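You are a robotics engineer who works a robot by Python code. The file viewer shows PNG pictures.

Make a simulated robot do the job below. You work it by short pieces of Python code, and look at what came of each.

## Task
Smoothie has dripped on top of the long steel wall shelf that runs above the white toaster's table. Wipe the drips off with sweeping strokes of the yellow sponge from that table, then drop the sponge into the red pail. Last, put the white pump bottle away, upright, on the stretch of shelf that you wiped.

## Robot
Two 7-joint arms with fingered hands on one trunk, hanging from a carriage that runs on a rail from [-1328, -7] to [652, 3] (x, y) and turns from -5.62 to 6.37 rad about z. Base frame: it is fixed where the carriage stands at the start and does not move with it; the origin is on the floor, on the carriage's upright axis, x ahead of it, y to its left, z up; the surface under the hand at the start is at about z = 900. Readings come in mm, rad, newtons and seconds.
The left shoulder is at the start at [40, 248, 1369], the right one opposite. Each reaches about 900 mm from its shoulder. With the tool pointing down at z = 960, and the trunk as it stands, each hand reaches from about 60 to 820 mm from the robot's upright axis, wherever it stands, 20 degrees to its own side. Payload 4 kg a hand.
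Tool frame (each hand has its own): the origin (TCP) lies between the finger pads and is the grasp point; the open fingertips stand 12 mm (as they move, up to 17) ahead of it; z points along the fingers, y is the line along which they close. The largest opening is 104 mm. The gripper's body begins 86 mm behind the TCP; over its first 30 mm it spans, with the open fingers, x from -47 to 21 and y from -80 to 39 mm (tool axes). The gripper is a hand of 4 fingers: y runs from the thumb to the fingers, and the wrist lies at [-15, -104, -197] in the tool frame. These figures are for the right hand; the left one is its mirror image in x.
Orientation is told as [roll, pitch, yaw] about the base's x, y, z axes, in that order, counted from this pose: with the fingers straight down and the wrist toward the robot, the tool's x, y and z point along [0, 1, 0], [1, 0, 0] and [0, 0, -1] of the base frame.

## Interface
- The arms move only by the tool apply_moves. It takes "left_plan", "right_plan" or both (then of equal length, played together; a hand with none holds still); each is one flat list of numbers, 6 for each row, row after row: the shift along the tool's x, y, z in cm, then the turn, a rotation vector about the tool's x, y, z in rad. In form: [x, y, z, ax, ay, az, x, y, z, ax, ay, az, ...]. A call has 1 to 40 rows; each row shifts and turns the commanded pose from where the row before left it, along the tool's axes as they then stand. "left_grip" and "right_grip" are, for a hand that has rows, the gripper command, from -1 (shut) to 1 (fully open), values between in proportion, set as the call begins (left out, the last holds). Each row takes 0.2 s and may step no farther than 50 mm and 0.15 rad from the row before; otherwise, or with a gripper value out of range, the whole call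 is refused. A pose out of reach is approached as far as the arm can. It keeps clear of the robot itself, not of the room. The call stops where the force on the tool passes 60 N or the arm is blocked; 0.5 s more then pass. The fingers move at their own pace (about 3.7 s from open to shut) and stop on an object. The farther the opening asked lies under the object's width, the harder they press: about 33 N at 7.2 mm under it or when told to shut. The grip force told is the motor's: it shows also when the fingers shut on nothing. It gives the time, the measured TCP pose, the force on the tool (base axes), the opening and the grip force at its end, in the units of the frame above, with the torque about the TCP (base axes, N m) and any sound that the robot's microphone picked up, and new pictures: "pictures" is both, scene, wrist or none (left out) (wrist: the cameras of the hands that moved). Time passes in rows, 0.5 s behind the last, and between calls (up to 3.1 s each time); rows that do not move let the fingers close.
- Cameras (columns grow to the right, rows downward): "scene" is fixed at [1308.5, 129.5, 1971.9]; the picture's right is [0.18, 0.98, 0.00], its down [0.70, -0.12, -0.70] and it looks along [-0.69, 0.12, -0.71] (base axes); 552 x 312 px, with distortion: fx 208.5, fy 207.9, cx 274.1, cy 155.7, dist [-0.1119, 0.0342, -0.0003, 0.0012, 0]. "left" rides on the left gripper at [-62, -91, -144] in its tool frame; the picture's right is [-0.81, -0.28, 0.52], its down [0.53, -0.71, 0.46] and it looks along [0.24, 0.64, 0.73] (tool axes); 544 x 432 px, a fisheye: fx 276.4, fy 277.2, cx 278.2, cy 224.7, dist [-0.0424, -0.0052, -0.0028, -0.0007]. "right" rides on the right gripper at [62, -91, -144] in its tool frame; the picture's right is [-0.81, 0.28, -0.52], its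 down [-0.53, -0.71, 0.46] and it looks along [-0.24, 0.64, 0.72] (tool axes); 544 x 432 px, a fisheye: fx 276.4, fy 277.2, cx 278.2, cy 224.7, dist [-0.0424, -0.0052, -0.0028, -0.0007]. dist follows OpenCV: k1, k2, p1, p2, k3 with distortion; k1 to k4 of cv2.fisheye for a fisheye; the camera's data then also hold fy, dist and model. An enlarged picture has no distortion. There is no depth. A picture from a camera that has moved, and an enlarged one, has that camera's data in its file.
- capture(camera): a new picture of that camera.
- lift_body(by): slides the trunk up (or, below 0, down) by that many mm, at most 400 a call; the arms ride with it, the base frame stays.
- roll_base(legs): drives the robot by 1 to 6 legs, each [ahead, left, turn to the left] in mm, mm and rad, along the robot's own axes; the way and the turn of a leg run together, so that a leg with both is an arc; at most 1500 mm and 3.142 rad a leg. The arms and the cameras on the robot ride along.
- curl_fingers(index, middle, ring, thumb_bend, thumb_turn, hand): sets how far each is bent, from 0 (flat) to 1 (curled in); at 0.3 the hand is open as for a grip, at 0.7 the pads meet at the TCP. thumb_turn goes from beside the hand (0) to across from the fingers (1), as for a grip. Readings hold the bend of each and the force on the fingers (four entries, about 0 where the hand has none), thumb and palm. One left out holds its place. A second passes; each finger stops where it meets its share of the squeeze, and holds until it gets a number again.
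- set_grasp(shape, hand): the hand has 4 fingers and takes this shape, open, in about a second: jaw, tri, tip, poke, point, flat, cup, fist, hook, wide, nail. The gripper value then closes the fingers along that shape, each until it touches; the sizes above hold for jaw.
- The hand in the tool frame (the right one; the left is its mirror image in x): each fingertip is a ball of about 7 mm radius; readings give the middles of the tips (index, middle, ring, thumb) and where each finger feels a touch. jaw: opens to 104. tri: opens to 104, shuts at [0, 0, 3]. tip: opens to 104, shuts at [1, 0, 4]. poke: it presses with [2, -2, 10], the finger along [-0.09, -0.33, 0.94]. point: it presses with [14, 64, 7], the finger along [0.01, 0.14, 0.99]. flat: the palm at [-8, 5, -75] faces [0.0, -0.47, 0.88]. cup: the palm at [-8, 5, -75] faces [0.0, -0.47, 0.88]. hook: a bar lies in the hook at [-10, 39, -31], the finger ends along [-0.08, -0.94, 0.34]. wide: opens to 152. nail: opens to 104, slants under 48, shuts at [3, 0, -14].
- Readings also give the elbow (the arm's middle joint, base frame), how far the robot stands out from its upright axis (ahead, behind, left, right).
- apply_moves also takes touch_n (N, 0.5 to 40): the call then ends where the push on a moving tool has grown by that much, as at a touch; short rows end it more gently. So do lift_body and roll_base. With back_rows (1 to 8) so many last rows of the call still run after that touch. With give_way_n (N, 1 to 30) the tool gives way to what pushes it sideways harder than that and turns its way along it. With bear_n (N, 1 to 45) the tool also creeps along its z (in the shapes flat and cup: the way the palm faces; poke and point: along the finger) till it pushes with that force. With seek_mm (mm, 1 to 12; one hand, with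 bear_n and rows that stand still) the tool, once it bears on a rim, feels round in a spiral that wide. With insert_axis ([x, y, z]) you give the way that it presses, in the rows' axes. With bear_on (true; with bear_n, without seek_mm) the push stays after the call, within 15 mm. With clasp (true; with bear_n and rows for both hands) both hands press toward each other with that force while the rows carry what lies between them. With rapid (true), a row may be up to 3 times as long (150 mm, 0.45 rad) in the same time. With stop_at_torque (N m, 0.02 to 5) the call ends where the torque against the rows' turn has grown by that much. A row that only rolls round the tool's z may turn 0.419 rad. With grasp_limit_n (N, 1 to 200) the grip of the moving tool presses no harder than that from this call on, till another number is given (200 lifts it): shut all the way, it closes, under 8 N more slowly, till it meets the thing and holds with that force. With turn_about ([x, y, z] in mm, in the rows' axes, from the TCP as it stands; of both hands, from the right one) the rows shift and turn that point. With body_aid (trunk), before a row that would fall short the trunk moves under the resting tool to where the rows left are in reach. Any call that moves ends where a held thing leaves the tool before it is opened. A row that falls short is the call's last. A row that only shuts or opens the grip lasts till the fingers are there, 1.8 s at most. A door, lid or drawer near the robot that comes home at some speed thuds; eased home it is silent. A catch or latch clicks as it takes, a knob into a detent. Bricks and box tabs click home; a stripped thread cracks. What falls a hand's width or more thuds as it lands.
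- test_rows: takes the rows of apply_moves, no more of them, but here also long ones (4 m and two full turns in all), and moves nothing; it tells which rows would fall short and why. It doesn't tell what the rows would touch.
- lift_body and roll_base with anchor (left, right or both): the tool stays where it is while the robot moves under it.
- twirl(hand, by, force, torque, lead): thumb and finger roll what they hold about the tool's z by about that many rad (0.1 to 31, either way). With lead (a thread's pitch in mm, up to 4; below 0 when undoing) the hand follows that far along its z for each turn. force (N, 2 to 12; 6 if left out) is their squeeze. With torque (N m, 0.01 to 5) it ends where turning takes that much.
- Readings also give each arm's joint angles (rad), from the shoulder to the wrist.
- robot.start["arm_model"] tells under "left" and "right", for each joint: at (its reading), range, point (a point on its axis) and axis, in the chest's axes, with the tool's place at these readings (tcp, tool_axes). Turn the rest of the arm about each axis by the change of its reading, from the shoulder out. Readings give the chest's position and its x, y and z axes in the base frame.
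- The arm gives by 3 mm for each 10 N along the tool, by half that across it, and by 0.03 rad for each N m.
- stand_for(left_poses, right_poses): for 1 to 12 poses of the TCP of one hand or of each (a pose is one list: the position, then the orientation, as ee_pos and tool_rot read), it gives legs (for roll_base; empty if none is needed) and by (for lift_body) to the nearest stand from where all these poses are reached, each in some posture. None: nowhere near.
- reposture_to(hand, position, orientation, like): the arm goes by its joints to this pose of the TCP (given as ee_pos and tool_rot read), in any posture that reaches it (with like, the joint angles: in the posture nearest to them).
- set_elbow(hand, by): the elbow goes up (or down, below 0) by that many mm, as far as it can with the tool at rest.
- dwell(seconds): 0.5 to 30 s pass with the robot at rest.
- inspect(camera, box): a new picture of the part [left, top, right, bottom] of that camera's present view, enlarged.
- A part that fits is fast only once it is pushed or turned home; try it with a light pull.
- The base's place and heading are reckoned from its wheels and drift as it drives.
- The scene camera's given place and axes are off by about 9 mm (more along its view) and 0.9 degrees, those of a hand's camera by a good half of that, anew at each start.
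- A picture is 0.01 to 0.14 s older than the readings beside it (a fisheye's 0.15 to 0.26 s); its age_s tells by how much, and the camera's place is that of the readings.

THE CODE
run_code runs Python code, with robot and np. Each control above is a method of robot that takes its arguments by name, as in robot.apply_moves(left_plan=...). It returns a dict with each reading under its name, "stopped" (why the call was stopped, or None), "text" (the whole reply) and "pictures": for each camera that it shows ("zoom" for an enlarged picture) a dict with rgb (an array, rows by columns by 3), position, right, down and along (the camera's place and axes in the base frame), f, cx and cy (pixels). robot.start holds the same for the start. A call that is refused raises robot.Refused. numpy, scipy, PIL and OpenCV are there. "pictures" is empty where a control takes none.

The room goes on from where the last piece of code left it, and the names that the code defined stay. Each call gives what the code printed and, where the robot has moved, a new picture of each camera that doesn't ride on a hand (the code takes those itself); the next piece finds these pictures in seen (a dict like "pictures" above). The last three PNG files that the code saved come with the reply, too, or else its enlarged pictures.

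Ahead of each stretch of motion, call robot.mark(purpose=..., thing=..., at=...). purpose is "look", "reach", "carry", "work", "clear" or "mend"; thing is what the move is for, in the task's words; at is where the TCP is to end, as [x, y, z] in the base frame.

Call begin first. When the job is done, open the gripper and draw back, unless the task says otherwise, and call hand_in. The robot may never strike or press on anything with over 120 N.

Request:
begin()

```text
The code runs in /workdir/runs/start0.
time_s: 0.0
left_ee_pos: [641.5, 248.4, 1508.4]
left_tool_rot: [-0.001, 0.0, 0.0]
left_contact_force: [-0.7, -0.6, 0.1]
left_wrist_torque: [0.0, -0.02, 0.0]
left_gripper_width: 103.6
left_grip_force: 0.0
left_shape: jaw
left_bend: [0.3, 0.3, 0.3, 0.3, 0.97]
left_finger forces: [0.0, 0.1, 0.0, 0.0, 0.1, 0.0]
left_fingertips: [[-6.0, 58.1, 2.5], [10.7, 59.1, 3.8], [27.9, 59.6, -0.1], [0.5, -59.4, 1.5]]
left_joint angles: [1.714, 0.44, -0.689, 1.155, 0.857, -1.901, 0.384]
left_elbow: [333.9, 368.9, 1433.2]
right_ee_pos: [523.6, 77.3, 1627.8]
right_tool_rot: [0.0, -0.001, 0.0]
right_contact_force: [0.1, 0.6, 0.6]
right_wrist_torque: [0.01, 0.0, 0.0]
right_gripper_width: 103.8
right_grip_force: 0.0
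right_shape: jaw
right_bend: [0.3, 0.3, 0.3, 0.3, 0.97]
right_finger forces: [0.0, 0.0, 0.1, 0.0, 0.1, 0.0]
right_fingertips: [[6.0, 58.2, 3.2], [-10.8, 59.4, 3.8], [-28.3, 59.8, 0.0], [-0.7, -57.9, 1.8]]
right_joint angles: [2.466, -0.225, -1.635, 0.494, -1.349, 1.728, -2.414]
right_elbow: [236.6, -148.8, 1606.6]
trunk travel left (down, up): [-491.0, 272.0]
robot x, y, heading: [-0.2, -0.4, 0.0]
stands out: [717.0, 94.0, 449.0, 316.0]
chest position: [-0.1, 0.5, 1368.0]
chest axes: [[1.0, 0.0, 0.0], [0.0, 1.0, 0.0], [0.0, 0.0, 1.0]]
at 0 s; pictures: scene
```

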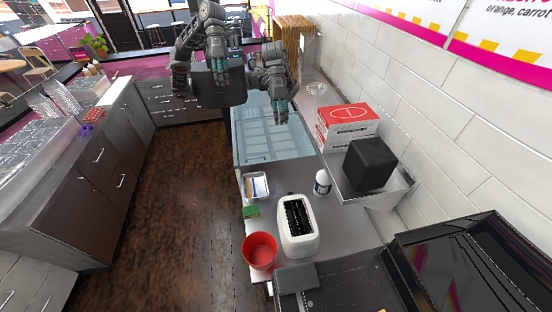

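```python
from PIL import Image
import json
print(robot.start.keys())
for k,v in robot.start.items():
    if k not in('pictures','text'): print(k, v)
def save(p,name):
    Image.fromarray(p['rgb']).save(name)
r=robot.inspect(camera='scene',box=[220,130,420,290]); z=r['pictures']['zoom']; save(z,'z1.png'); print({k:v for k,v in z.items() if k!='rgb'}, z['rgb'].shape)
l=robot.capture(camera='left')['pictures']['left']; save(l,'l.png')
rr=robot.capture(camera='right')['pictures']['right']; save(rr,'r.png')
print({k:v for k,v in l.items() if k!='rgb'})
print({k:v for k,v in rr.items() if k!='rgb'})
print({k:v for k,v in robot.start['pictures']['scene'].items() if k!='rgb'})
```

```text
dict_keys(['stopped', 'text', 'time_s', 'left_ee_pos', 'left_tool_rot', 'left_contact_force', 'left_wrist_torque', 'left_gripper_width', 'left_grip_force', 'left_shape', 'left_bend', 'left_finger forces', 'left_fingertips', 'left_joint angles', 'left_elbow', 'right_ee_pos', 'right_tool_rot', 'right_contact_force', 'right_wrist_torque', 'right_gripper_width', 'right_grip_force', 'right_shape', 'right_bend', 'right_finger forces', 'right_fingertips', 'right_joint angles', 'right_elbow', 'trunk travel left (down, up)', 'robot x, y, heading', 'stands out', 'chest position', 'chest axes', 'pictures', 'arm_model'])
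stopped None
time_s 0.0
left_ee_pos [641.5, 248.4, 1508.4]
left_tool_rot [-0.001, 0.0, 0.0]
left_contact_force [-0.7, -0.6, 0.1]
left_wrist_torque [0.0, -0.02, 0.0]
left_gripper_width 103.6
left_grip_force 0.0
left_shape jaw
left_bend [0.3, 0.3, 0.3, 0.3, 0.97]
left_finger forces [0.0, 0.1, 0.0, 0.0, 0.1, 0.0]
left_fingertips [[-6.0, 58.1, 2.5], [10.7, 59.1, 3.8], [27.9, 59.6, -0.1], [0.5, -59.4, 1.5]]
left_joint angles [1.714, 0.44, -0.689, 1.155, 0.857, -1.901, 0.384]
left_elbow [333.9, 368.9, 1433.2]
right_ee_pos [523.6, 77.3, 1627.8]
right_tool_rot [0.0, -0.001, 0.0]
right_contact_force [0.1, 0.6, 0.6]
right_wrist_torque [0.01, 0.0, 0.0]
right_gripper_width 103.8
right_grip_force 0.0
right_shape jaw
right_bend [0.3, 0.3, 0.3, 0.3, 0.97]
right_finger forces [0.0, 0.0, 0.1, 0.0, 0.1, 0.0]
right_fingertips [[6.0, 58.2, 3.2], [-10.8, 59.4, 3.8], [-28.3, 59.8, 0.0], [-0.7, -57.9, 1.8]]
right_joint angles [2.466, -0.225, -1.635, 0.494, -1.349, 1.728, -2.414]
right_elbow [236.6, -148.8, 1606.6]
trunk travel left (down, up) [-491.0, 272.0]
robot x, y, heading [-0.2, -0.4, 0.0]
stands out [717.0, 94.0, 449.0, 316.0]
chest position [-0.1, 0.5, 1368.0]
chest axes [[1.0, 0.0, 0.0], [0.0, 1.0, 0.0], [0.0, 0.0, 1.0]]
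arm_model {'left': {'at': [1.71322, 0.44035, -0.68853, 1.15558, 0.85783, -1.90049, 0.38432], 'range': [[-1.15192, 2.96706], [-0.40143, 2.56563], [-2.56563, 2.56563], [0.03491, 2.51327], [-2.86234, 2.86234], [-2.00713, 2.00713], [-3.00197, 3.00197]], 'point': [[40.0, 176.5, 0.0], [40.0, 248.3, 0.0], [127.2, 289.8, 12.5], [335.4, 368.9, 66.3], [415.6, 348.2, 148.4], [536.7, 263.6, 336.4], [569.7, 263.6, 292.4]], 'axis': [[0.0, -1.0, 0.0], [-0.1419, 0.0, 0.9899], [-0.8955, -0.4263, -0.1283], [0.4159, -0.6985, -0.5824], [-0.5064, 0.354, -0.7863], [-0.2992, -0.9273, -0.2248], [-0.6012, 0.0003, 0.7991]], 'slides': [False, False, False, False, False, False, False], 'tcp': [641.0, 248.5, 139.1], 'tool_axes': [[-0.0005, 1.0, -0.0007], [1.0, 0.0005, -0.0008], [-0.0008, -0.0007, -1.0]]}, 'right': {'at': [2.4658, -0.2255, -1.63502, 0.49323, -1.34914, 1.7277, -2.41309], 'range': [[-1.15192, 2.96706], [-0.40143, 2.56563], [-2.56563, 2.56563], [0.03491, 2.51327], [-2.86234, 2.86234], [-2.00713, 2.00713], [-3.00197, 3.00197]], 'point': [[40.0, -176.5, 0.0], [40.0, -248.3, 0.0], [99.3, -226.5, 74.0], [235.1, -145.8, 240.2], [302.0, -95.0, 321.0], [420.3, 62.2, 456.9], [453.4, 62.2, 412.9]], 'axis': [[0.0, -1.0, 0.0], [0.7802, 0.0, -0.6255], [0.6097, 0.2236, 0.7604], [-0.7876, 0.0626, 0.613], [0.4947, 0.6574, 0.5684], [-0.5316, 0.7463, -0.4005], [0.6018, 0.0, -0.7987]], 'slides': [False, False, False, False, False, False, False], 'tcp': [524.7, 77.2, 259.6], 'tool_axes': [[0.0001, 1.0, 0.0001], [1.0, -0.0001, -0.0001], [-0.0001, 0.0001, -1.0]]}}
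{'position': array([1308.5,  129.5, 1971.9]), 'right': array([0.1763, 0.9843, 0.    ]), 'down': array([ 0.6981, -0.125 , -0.705 ]), 'along': array([-0.6939,  0.1243, -0.7092]), 'f': 378.1, 'cx': 184.4, 'cy': 49.0, 'age_s': 0.051} (315, 552, 3)
{'position': array([ 550.5,  185.6, 1651.4]), 'right': array([-0.2765, -0.8101, -0.517 ]), 'down': array([-0.7132,  0.5336, -0.4546]), 'along': array([ 0.6442,  0.243 , -0.7252]), 'f': 276.4, 'cx': 278.2, 'cy': 224.7, 'fy': 277.2, 'dist': array([-0.0424, -0.0052, -0.0028, -0.0007]), 'model': 'fisheye', 'age_s': 0.182}
{'position': array([ 434.8,  140.7, 1771.8]), 'right': array([ 0.2744, -0.8106,  0.5173]), 'down': array([-0.7142, -0.5321, -0.4548]), 'along': array([ 0.6439, -0.2446, -0.7249]), 'f': 276.4, 'cx': 278.2, 'cy': 224.7, 'fy': 277.2, 'dist': array([-0.0424, -0.0052, -0.0028, -0.0007]), 'model': 'fisheye', 'age_s': 0.232}
{'position': array([1308.5,  129.5, 1971.9]), 'right': array([0.1763, 0.9843, 0.    ]), 'down': array([ 0.6981, -0.125 , -0.705 ]), 'along': array([-0.6939,  0.1243, -0.7092]), 'f': 208.5, 'cx': 274.1, 'cy': 155.7, 'fy': 207.9, 'dist': array([-0.1119,  0.0342, -0.0003,  0.0012,  0.    ]), 'model': 'radial', 'age_s': 0.051}
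at 0 s; pictures: z1.png, l.png, r.png
```

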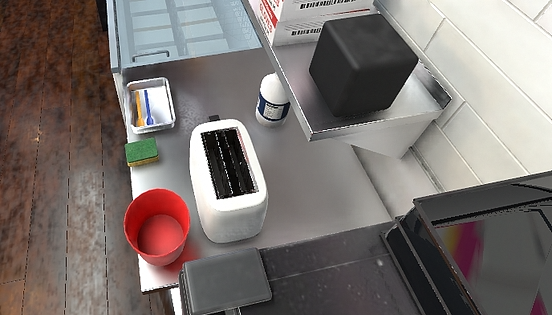

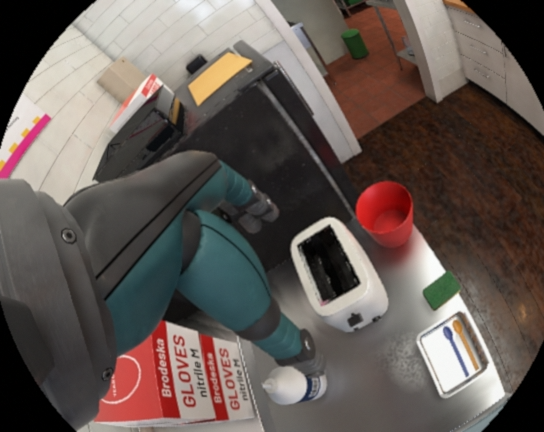

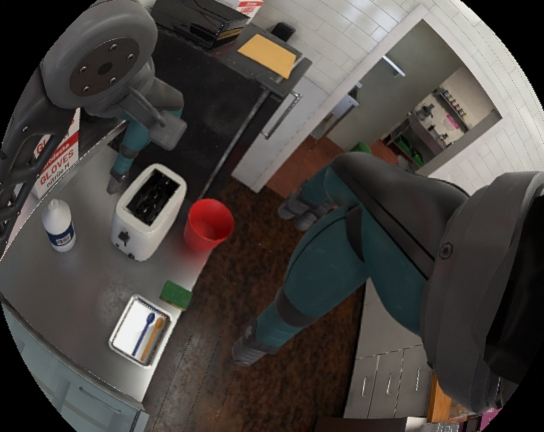

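```python
def zoom(cam,box,name,scale=2):
    z=robot.inspect(camera=cam,box=box)['pictures']['zoom']
    im=Image.fromarray(z['rgb']); im=im.resize((im.width*scale,im.height*scale),Image.BICUBIC); im.save(name); z['scale']=scale
    return z
S0=robot.start['pictures']['scene']; L0=l; R0=rr
zA=zoom('scene',[270,50,390,140],'zA.png')
zB=zoom('scene',[280,60,340,105],'zB.png')
zC=zoom('scene',[150,0,430,200],'zC.png')
```

```text
at 0 s; pictures: zA.png, zB.png, zC.png
```

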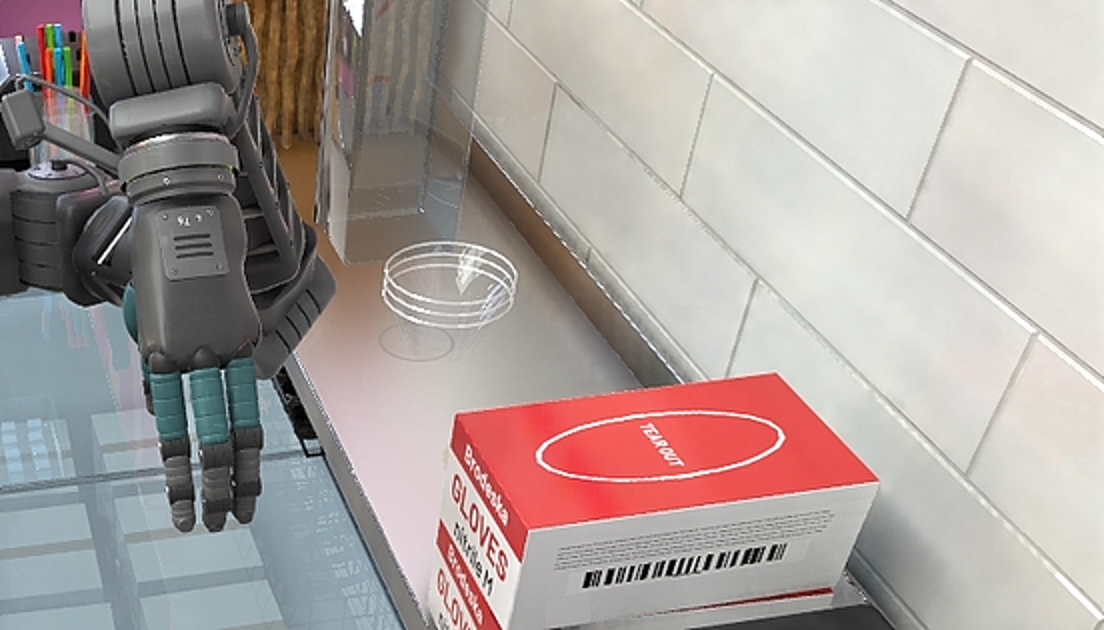

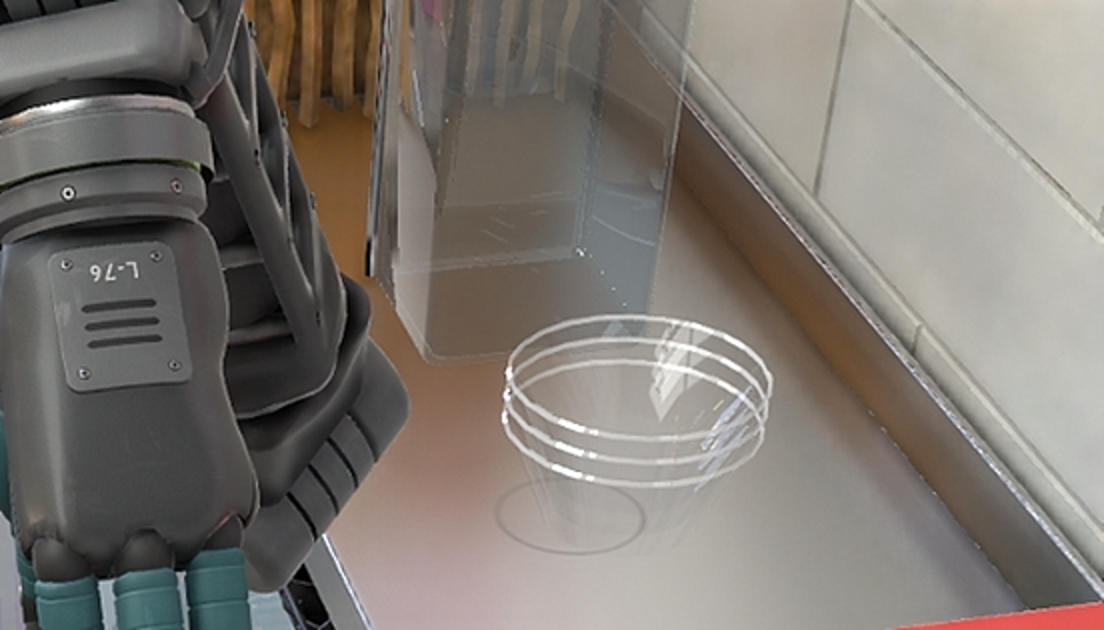

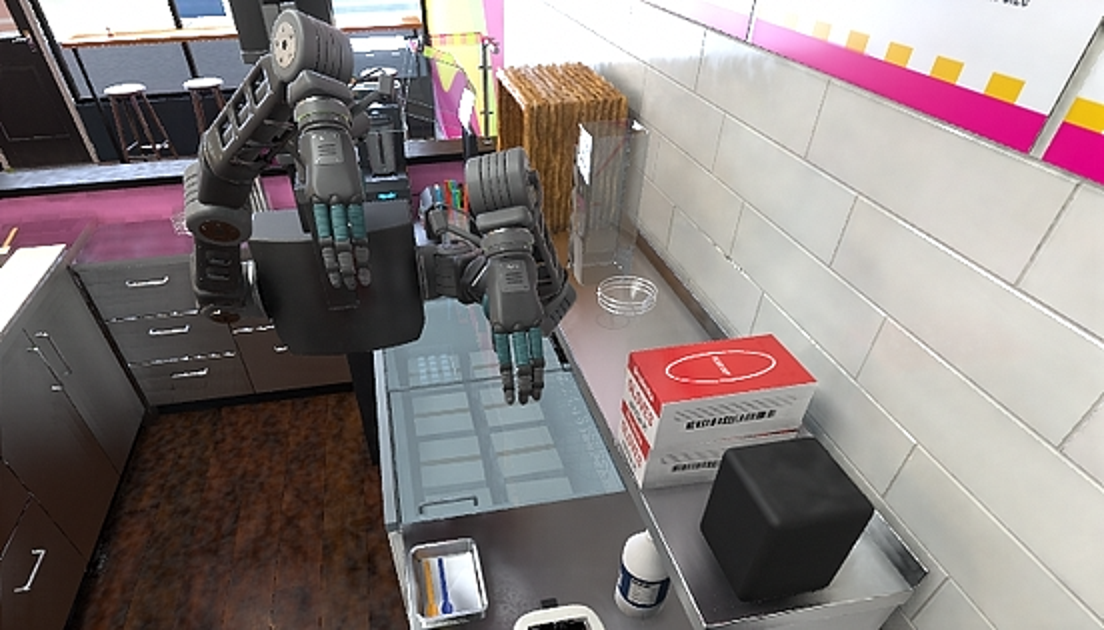

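```python
import cv2
from scipy.spatial.transform import Rotation as Rot
def ray(p,u,v):
    s=p.get('scale',1); u=(u+0.5)/s-0.5; v=(v+0.5)/s-0.5
    f=p['f']; fy=p.get('fy',f)
    K=np.array([[f,0,p['cx']],[0,fy,p['cy']],[0,0,1.]])
    pt=np.array([[[u,v]]],float)
    m=p.get('model')
    if m=='fisheye': n=cv2.fisheye.undistortPoints(pt,K,np.array(p['dist'],float))[0,0]
    elif m=='radial': n=cv2.undistortPoints(pt,K,np.array(p['dist'],float))[0,0]
    else: n=np.array([(u-p['cx'])/f,(v-p['cy'])/fy])
    d=n[0]*np.array(p['right'])+n[1]*np.array(p['down'])+np.array(p['along'])
    return np.array(p['position'],float), d/np.linalg.norm(d)
def proj(p,X):
    X=np.atleast_2d(np.array(X,float))-p['position']
    c=np.stack([X@p['right'],X@p['down'],X@p['along']],1)
    f=p['f']; fy=p.get('fy',f)
    K=np.array([[f,0,p['cx']],[0,fy,p['cy']],[0,0,1.]])
    m=p.get('model')
    if m=='fisheye': uv=cv2.fisheye.projectPoints(c[None],np.zeros(3),np.zeros(3),K,np.array(p['dist'],float))[0][0]
    elif m=='radial': uv=cv2.projectPoints(c,np.zeros(3),np.zeros(3),K,np.array(p['dist'],float))[0][:,0]
    else: uv=np.stack([c[:,0]/c[:,2]*f+p['cx'],c[:,1]/c[:,2]*fy+p['cy']],1)
    s=p.get('scale',1)
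    return (uv+0.5)*s-0.5
def onz(p,u,v,z):
    o,d=ray(p,u,v); return o+d*(z-o[2])/d[2]
def tri(*obs):
    A=np.zeros((3,3));b=np.zeros(3);rs=[]
    for p,u,v in obs:
        o,d=ray(p,u,v); M=np.eye(3)-np.outer(d,d); A+=M;b+=M@o; rs.append((o,M))
    X=np.linalg.solve(A,b)
    return X.round(1),[round(float(np.linalg.norm(M@(X-o))),1) for o,M in rs]
np.set_printoptions(suppress=True,precision=3)
zD=zoom('scene',[255,0,345,60],'zD.png')
zE=zoom('scene',[230,160,350,280],'zE.png')
zF=zoom('scene',[300,90,430,220],'zF.png')
```

```text
at 0 s; pictures: zD.png, zE.png, zF.png
```

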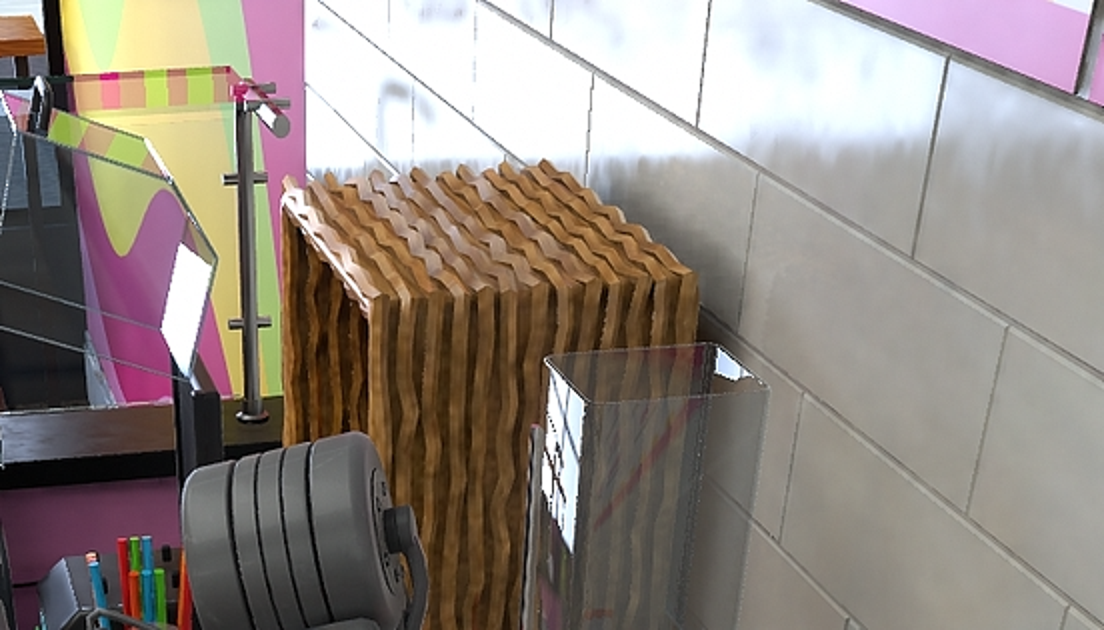

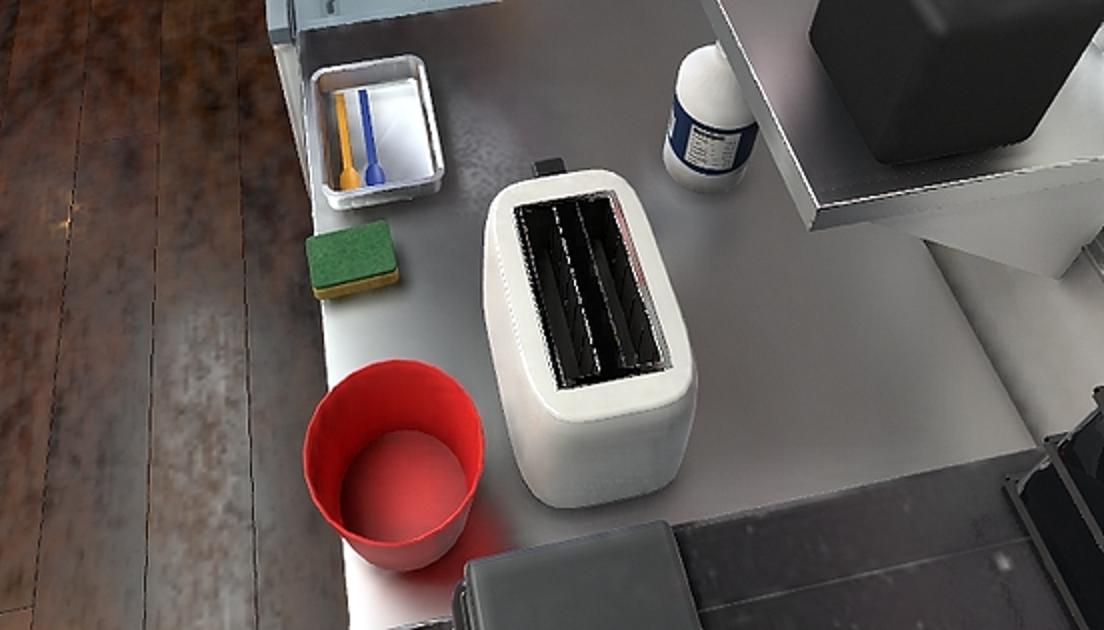

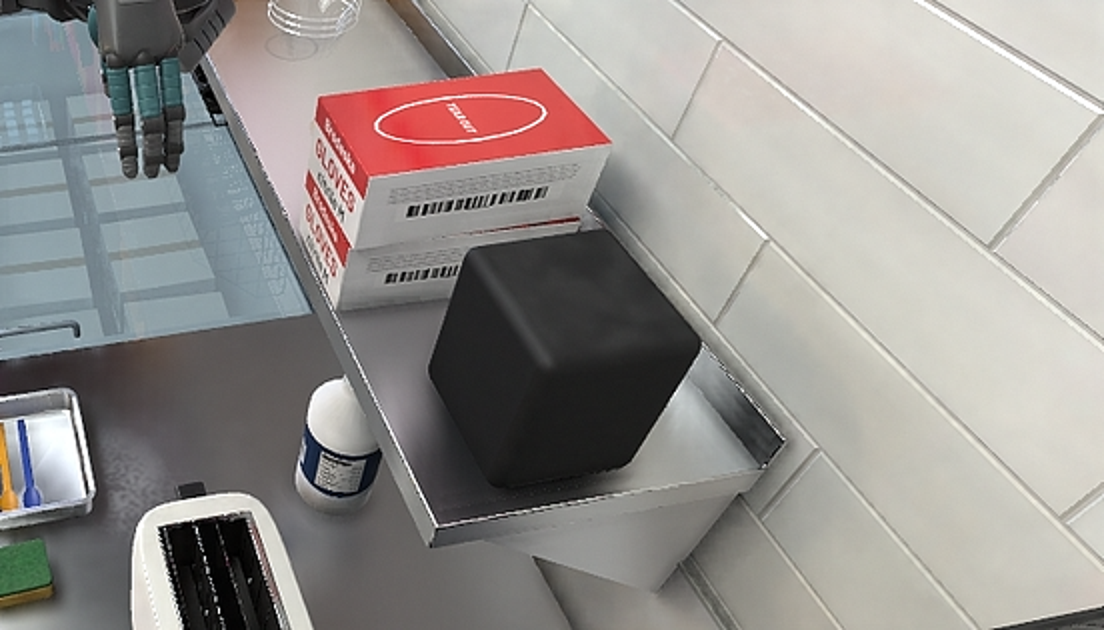

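```python
zL1=zoom('left',[340,170,520,410],'zL1.png')
zL2=zoom('left',[90,300,350,432],'zL2.png')
zR1=zoom('right',[90,180,250,380],'zR1.png')
for z in (zL1,zL2,zR1): print({k:v for k,v in z.items() if k!='rgb'}, z['rgb'].shape)
```

```text
{'position': array([ 550.5,  185.6, 1651.4]), 'right': array([-0.277, -0.81 , -0.517]), 'down': array([-0.713,  0.534, -0.455]), 'along': array([ 0.644,  0.243, -0.725]), 'f': 222.6, 'cx': 66.6, 'cy': 66.6, 'age_s': 0.182, 'scale': 2} (544, 544, 3)
{'position': array([ 550.5,  185.6, 1651.4]), 'right': array([-0.277, -0.81 , -0.517]), 'down': array([-0.713,  0.534, -0.455]), 'along': array([ 0.644,  0.243, -0.725]), 'f': 339.2, 'cx': 425.1, 'cy': -10.0, 'age_s': 0.182, 'scale': 2} (544, 544, 3)
{'position': array([ 434.8,  140.7, 1771.8]), 'right': array([ 0.274, -0.811,  0.517]), 'down': array([-0.714, -0.532, -0.455]), 'along': array([ 0.644, -0.245, -0.725]), 'f': 525.6, 'cx': 565.5, 'cy': 105.2, 'age_s': 0.232, 'scale': 2} (544, 544, 3)
at 0 s; pictures: zL1.png, zL2.png, zR1.png
```

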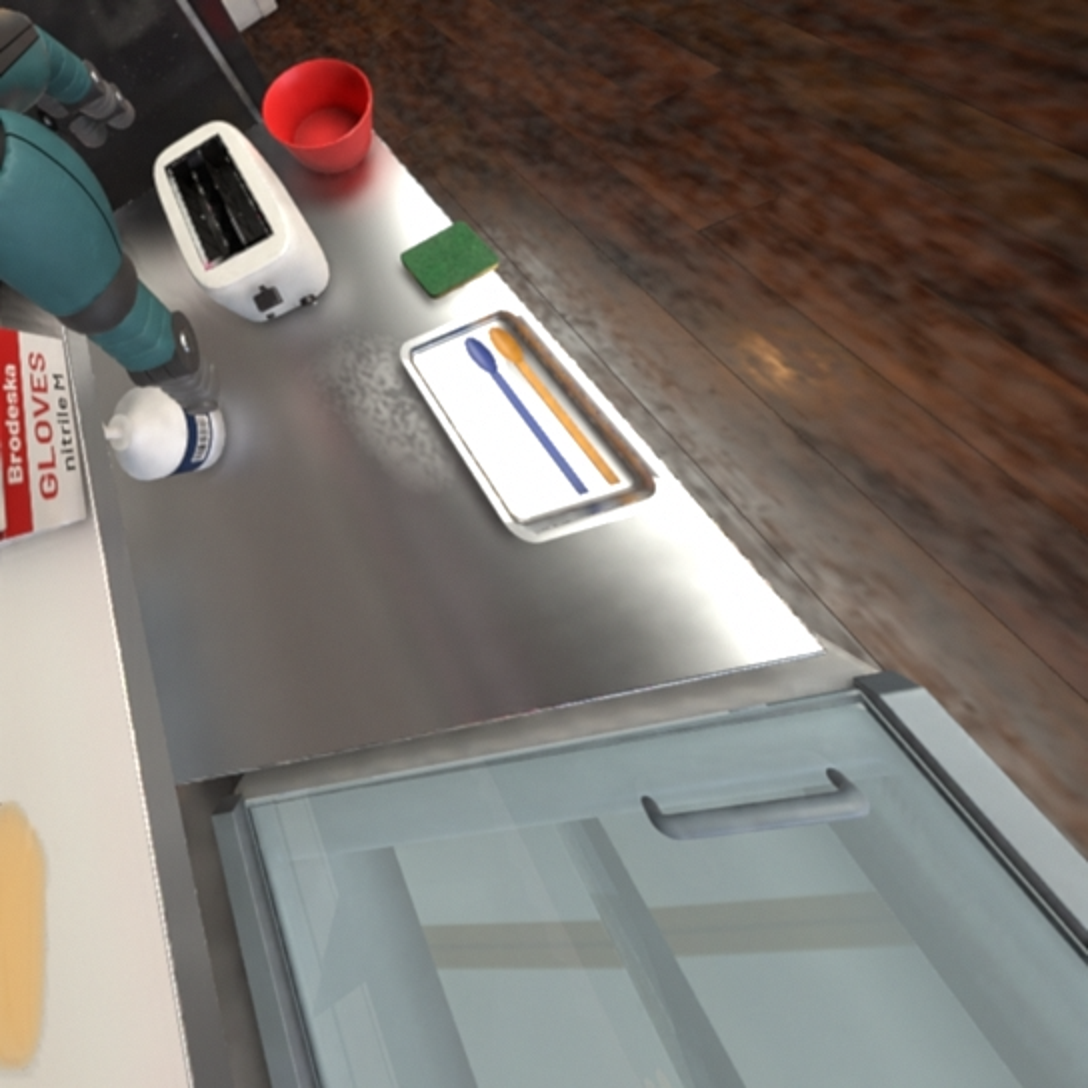

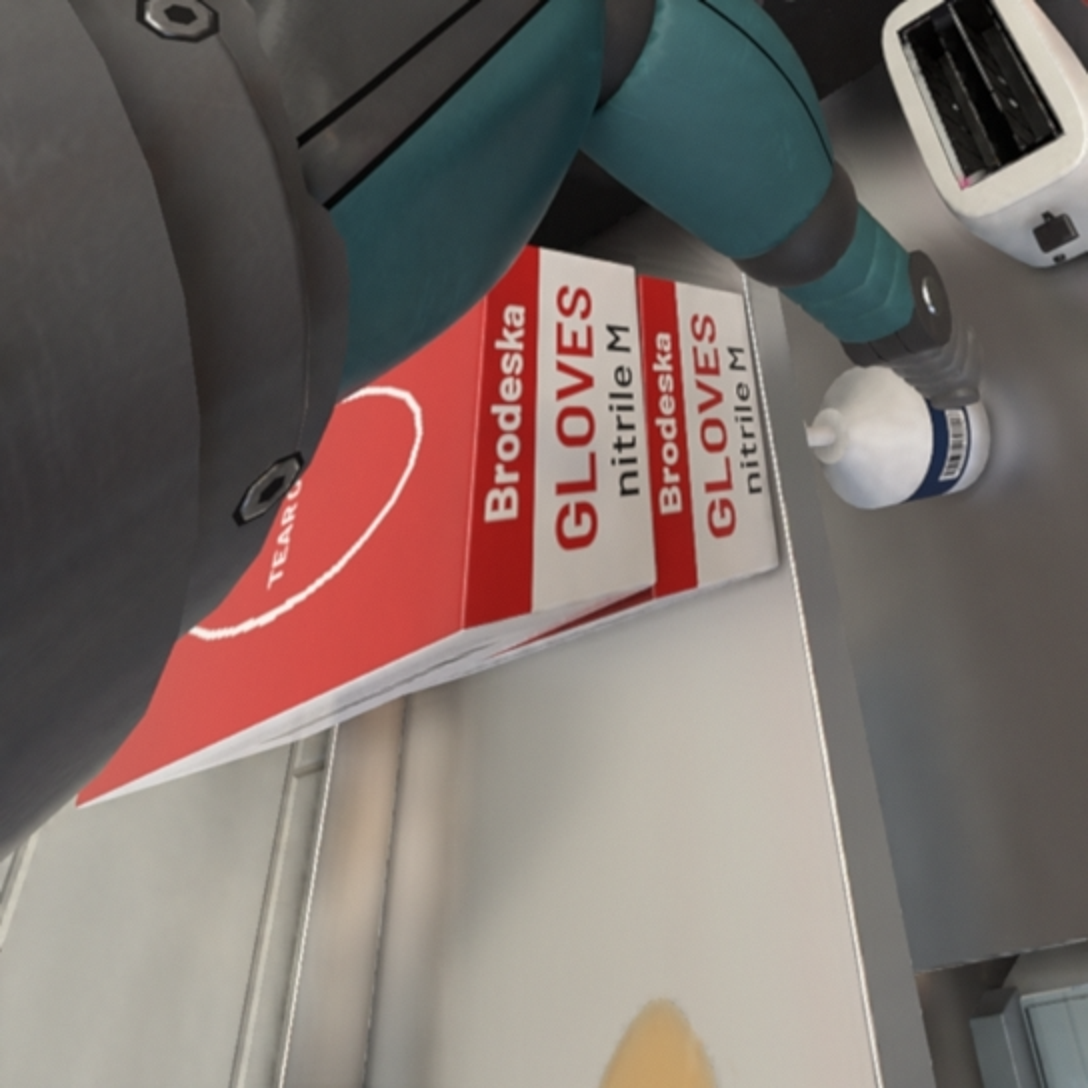

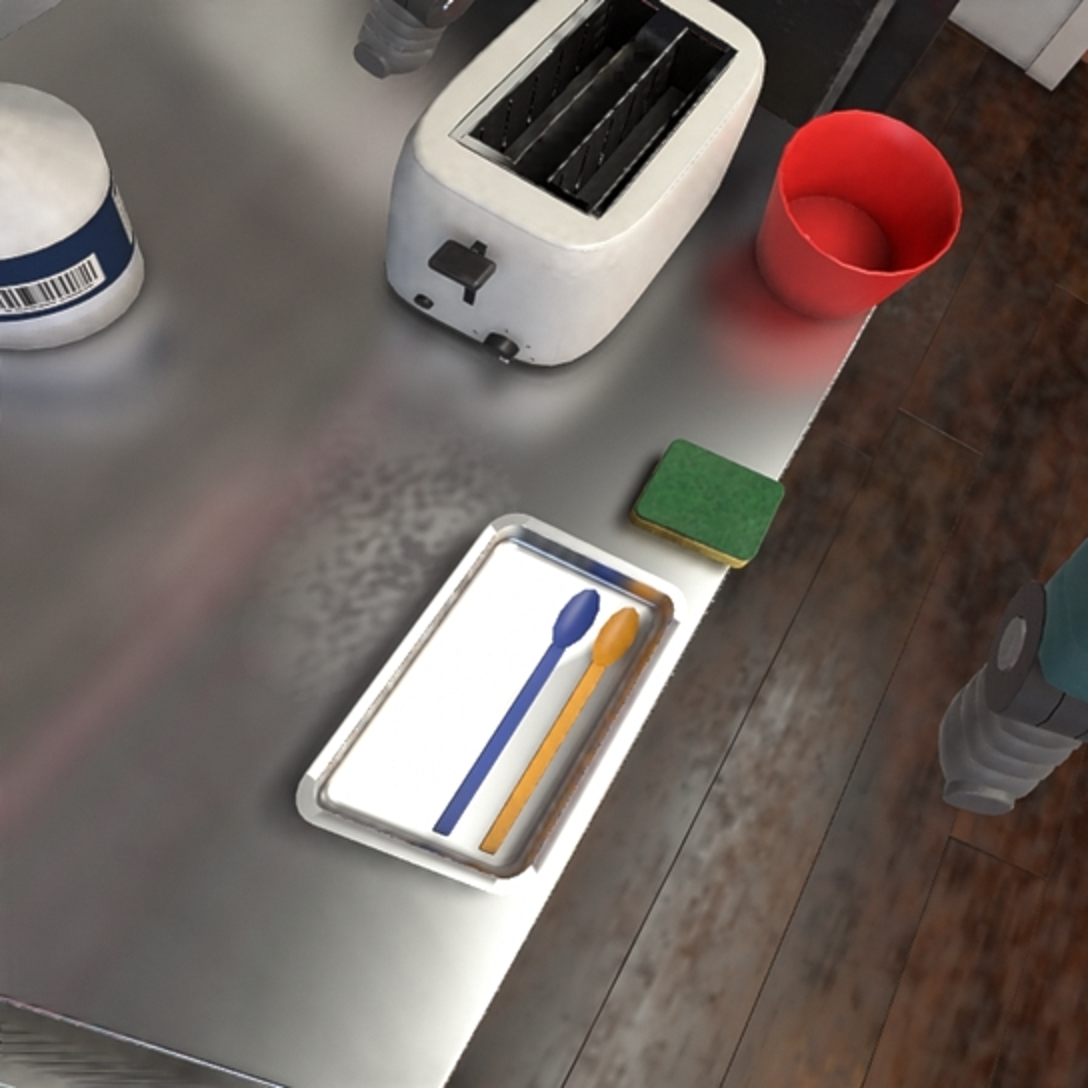

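```python
for nm,a,b,c in [('--',(306,238),(748,562),(500,260)),('-+',(386,219),(633,512),(434,298)),('++',(397,270),(677,438),(400,258)),('+-',(314,290),(786,484),(461,221))]:
    print(nm,tri((zE,*a),(zR1,*b),(zL1,*c)), tri((zR1,*b),(zL1,*c)), onz(zL1,*c,930), onz(zR1,*b,930), onz(zE,*a,930))
# glove box corners
print('top -x,-y',tri((zF,318,97),(zL2,465,628)))
print('top -x,+y',tri((zF,541,69),(zL2,78,805)))
print('bot +x,-y',tri((zF,337,310),(zL2,742,294)))
zL3=zoom('left',[180,380,420,432],'zL3.png')
zR2=zoom('right',[0,150,130,400],'zR2.png')
zL4=zoom('left',[60,330,480,432],'zL4.png')
for z in (zL3,zR2,zL4): print({k:v for k,v in z.items() if k in('f','cx','cy')}, z['rgb'].shape)
```

```text
-- (array([671.2,  45. , 944.2]), [12.3, 2.6, 9.9]) (array([660.3,  46.2, 989.1]), [1.9, 1.9]) [671.362  32.162 930.   ] [675.958  40.684 930.   ] [665.641  56.087 930.   ]
-+ (array([664.7, 134.9, 945.9]), [13.6, 4.2, 10.5]) (array([ 651.5,  130.9, 1002.7]), [1.1, 1.1]) [663.493 123.719 930.   ] [671.32  131.055 930.   ] [657.065 148.696 930.   ]
++ (array([726.7, 138.3, 939.2]), [14.5, 5.7, 10.6]) (array([ 705.7,  134.2, 1007.2]), [0.1, 0.1]) [724.229 128.089 930.   ] [733.112 133.398 930.   ] [723.739 152.906 930.   ]
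+- (array([734.1,  48.2, 940.5]), [13.2, 3.9, 11.0]) (array([ 711.8,   52.9, 1010.5]), [0.4, 0.4]) [732.338  35.857 930.   ] [740.72   43.965 930.   ] [731.665  60.418 930.   ]
top -x,-y (array([ 573.6,  449.3, 1475. ]), [9.9, 9.9])
top -x,+y (array([ 571.6,  680.1, 1476.2]), [12.3, 12.3])
bot +x,-y (array([ 695.7,  449.2, 1309.3]), [12.3, 12.3])
{'f': 422.8, 'cx': 209.7, 'cy': -107.0} (544, 544, 3)
{'f': 203.2, 'cx': 435.6, 'cy': 108.0} (544, 544, 3)
{'f': 126.8, 'cx': 271.8, 'cy': 271.8} (544, 544, 3)
at 0 s; pictures: zL3.png, zR2.png, zL4.png
```

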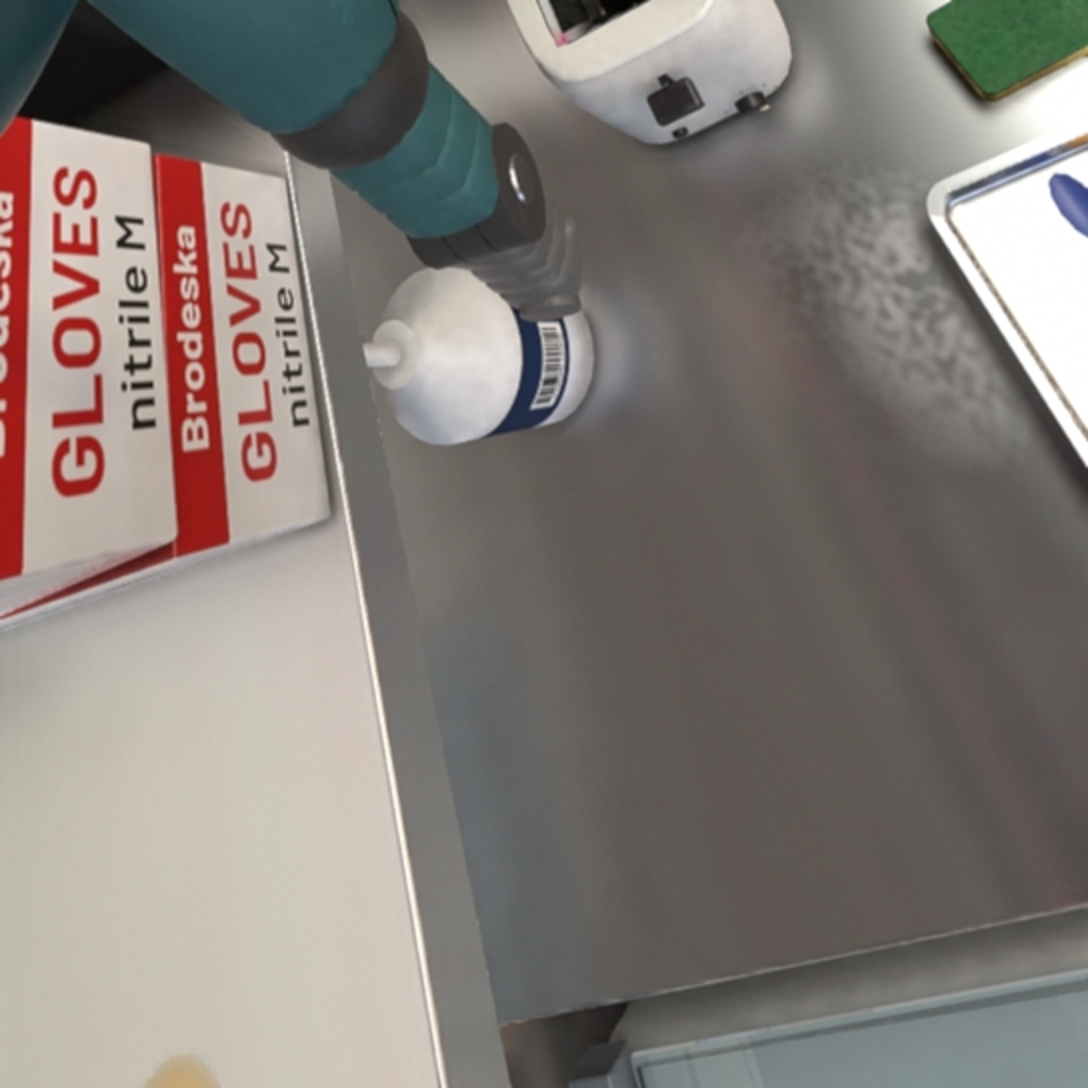

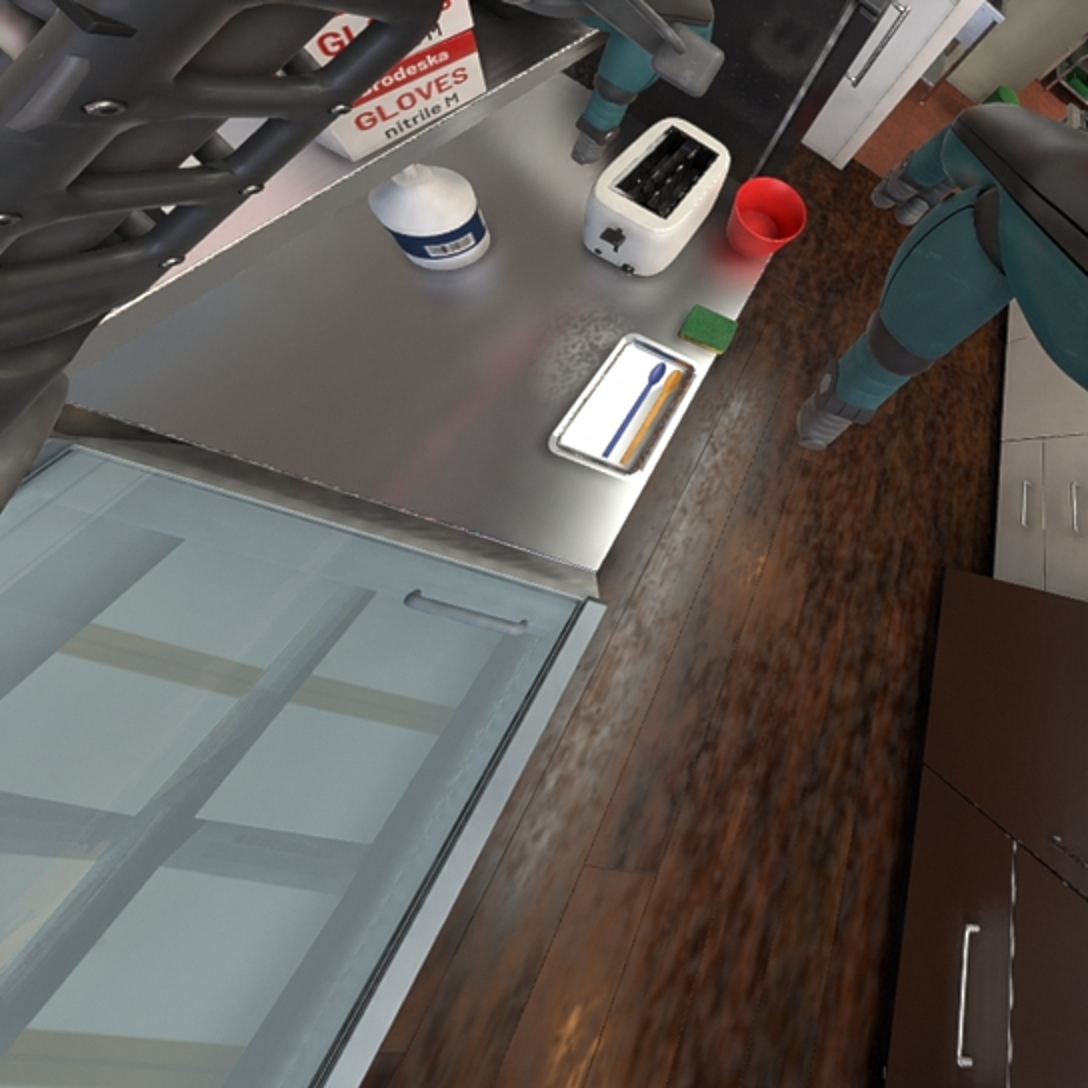

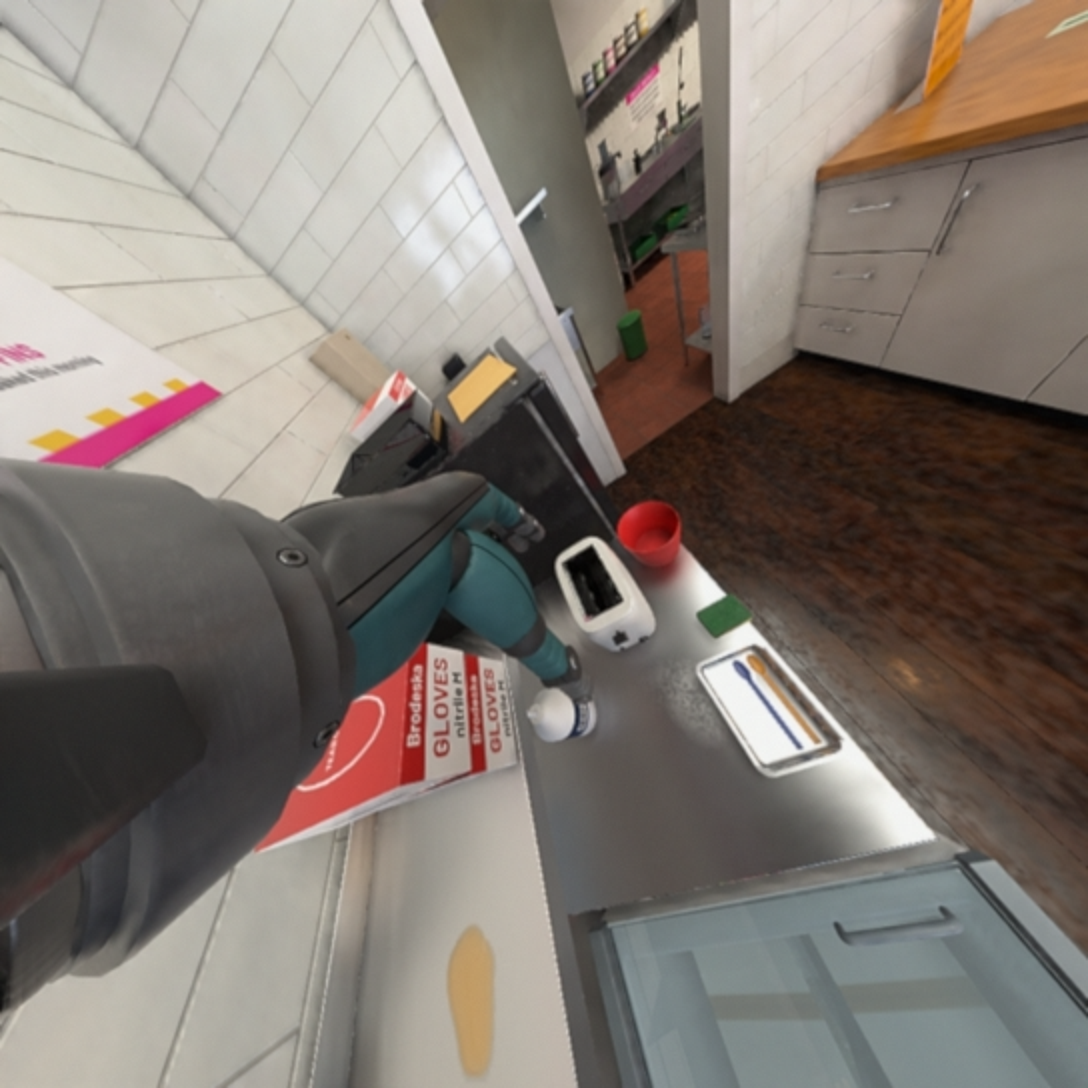

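```python
for zs in (1300,1320):
    print('zs',zs)
    for nm,uv in [('drip +x',(473,924)),('drip -x',(475,1077)),('drip +y',(447,985)),('drip -y',(495,985)),('edge',(523,770)),('edge',(574,1085)),('back',(375,820)),('back',(352,1085)),('boxcorner',(519,764))]:
        print(nm,onz(zL4,*uv,zs))
    for nm,uv in [('cup base',(416,342)),('clear box -y+x',(345,262)),('edge',(292,355)),('edge',(425,620)),('back',(640,388)),('back',(475,175))]:
        print(nm,onz(zA,*uv,zs))
    print('shelf end', onz(zF,437,527,zs), onz(zF,765,468,zs))
print('box corner bottom -x-y',tri((zL2,778,566),(zR2,353,161)))
print('box corner bottom +x-y',tri((zL2,742,294),(zR2,486,90)),tri((zF,337,310),(zL2,742,294),(zR2,486,90)))
print('bottle neck',tri((zL3,392,353),(zR2,416,176)))
print('pail rim',tri((zL1,318,105),(zR1,869,191),(zE,394,452)))
print('table corner',tri((zL1,822,651),(zR2,596,569),(zE,298,32)))
zR3=zoom('right',[35,190,85,255],'zR3.png')
zL5=zoom('left',[255,355,335,415],'zL5.png')
zG=zoom('scene',[195,40,305,135],'zG.png')
```

```text
zs 1300
drip +x [ 453.913  539.288 1300.   ]
drip -x [ 372.669  547.364 1300.   ]
drip +y [ 419.851  580.545 1300.   ]
drip -y [ 415.891  515.175 1300.   ]
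edge [ 560.813  439.573 1300.   ]
edge [ 368.457  442.9   1300.   ]
back [ 571.645  733.235 1300.   ]
back [ 370.503  723.478 1300.   ]
boxcorner [ 567.981  444.119 1300.   ]
cup base [ 165.852  581.358 1300.   ]
clear box -y+x [  -8.498  558.057 1300.   ]
edge [ 168.545  456.489 1300.   ]
edge [ 567.227  461.699 1300.   ]
back [ 283.824  760.914 1300.   ]
back [-194.218  767.18  1300.   ]
shelf end [ 936.302  462.753 1300.   ] [ 930.747  767.148 1300.   ]
zs 1320
drip +x [ 459.41   519.158 1320.   ]
drip -x [ 382.79   526.774 1320.   ]
drip +y [ 427.287  558.067 1320.   ]
drip -y [ 423.552  496.417 1320.   ]
edge [ 560.226  425.118 1320.   ]
edge [ 378.818  428.256 1320.   ]
back [ 570.442  702.066 1320.   ]
back [ 380.748  692.865 1320.   ]
boxcorner [ 566.986  429.405 1320.   ]
cup base [ 199.864  567.908 1320.   ]
clear box -y+x [  30.704  545.3   1320.   ]
edge [ 202.477  446.756 1320.   ]
edge [ 589.292  451.811 1320.   ]
back [ 314.325  742.119 1320.   ]
back [-149.487  748.199 1320.   ]
shelf end [ 947.381  452.833 1320.   ] [ 941.991  748.168 1320.   ]
box corner bottom -x-y (array([ 569.3,  437.2, 1315.1]), [1.1, 1.1])
box corner bottom +x-y (array([ 698.3,  440.7, 1302.5]), [1.4, 1.4]) (array([ 696.5,  445.9, 1308.6]), [15.5, 9.1, 6.5])
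bottle neck (array([ 638.2,  499.1, 1143.9]), [0.7, 0.7])
pail rim (array([ 951.3,  112. , 1025.5]), [14.4, 2.8, 13.5])
table corner (array([339.6,  55.2, 926.3]), [8.4, 4.8, 11.5])
at 0 s; pictures: zR3.png, zL5.png, zG.png
```

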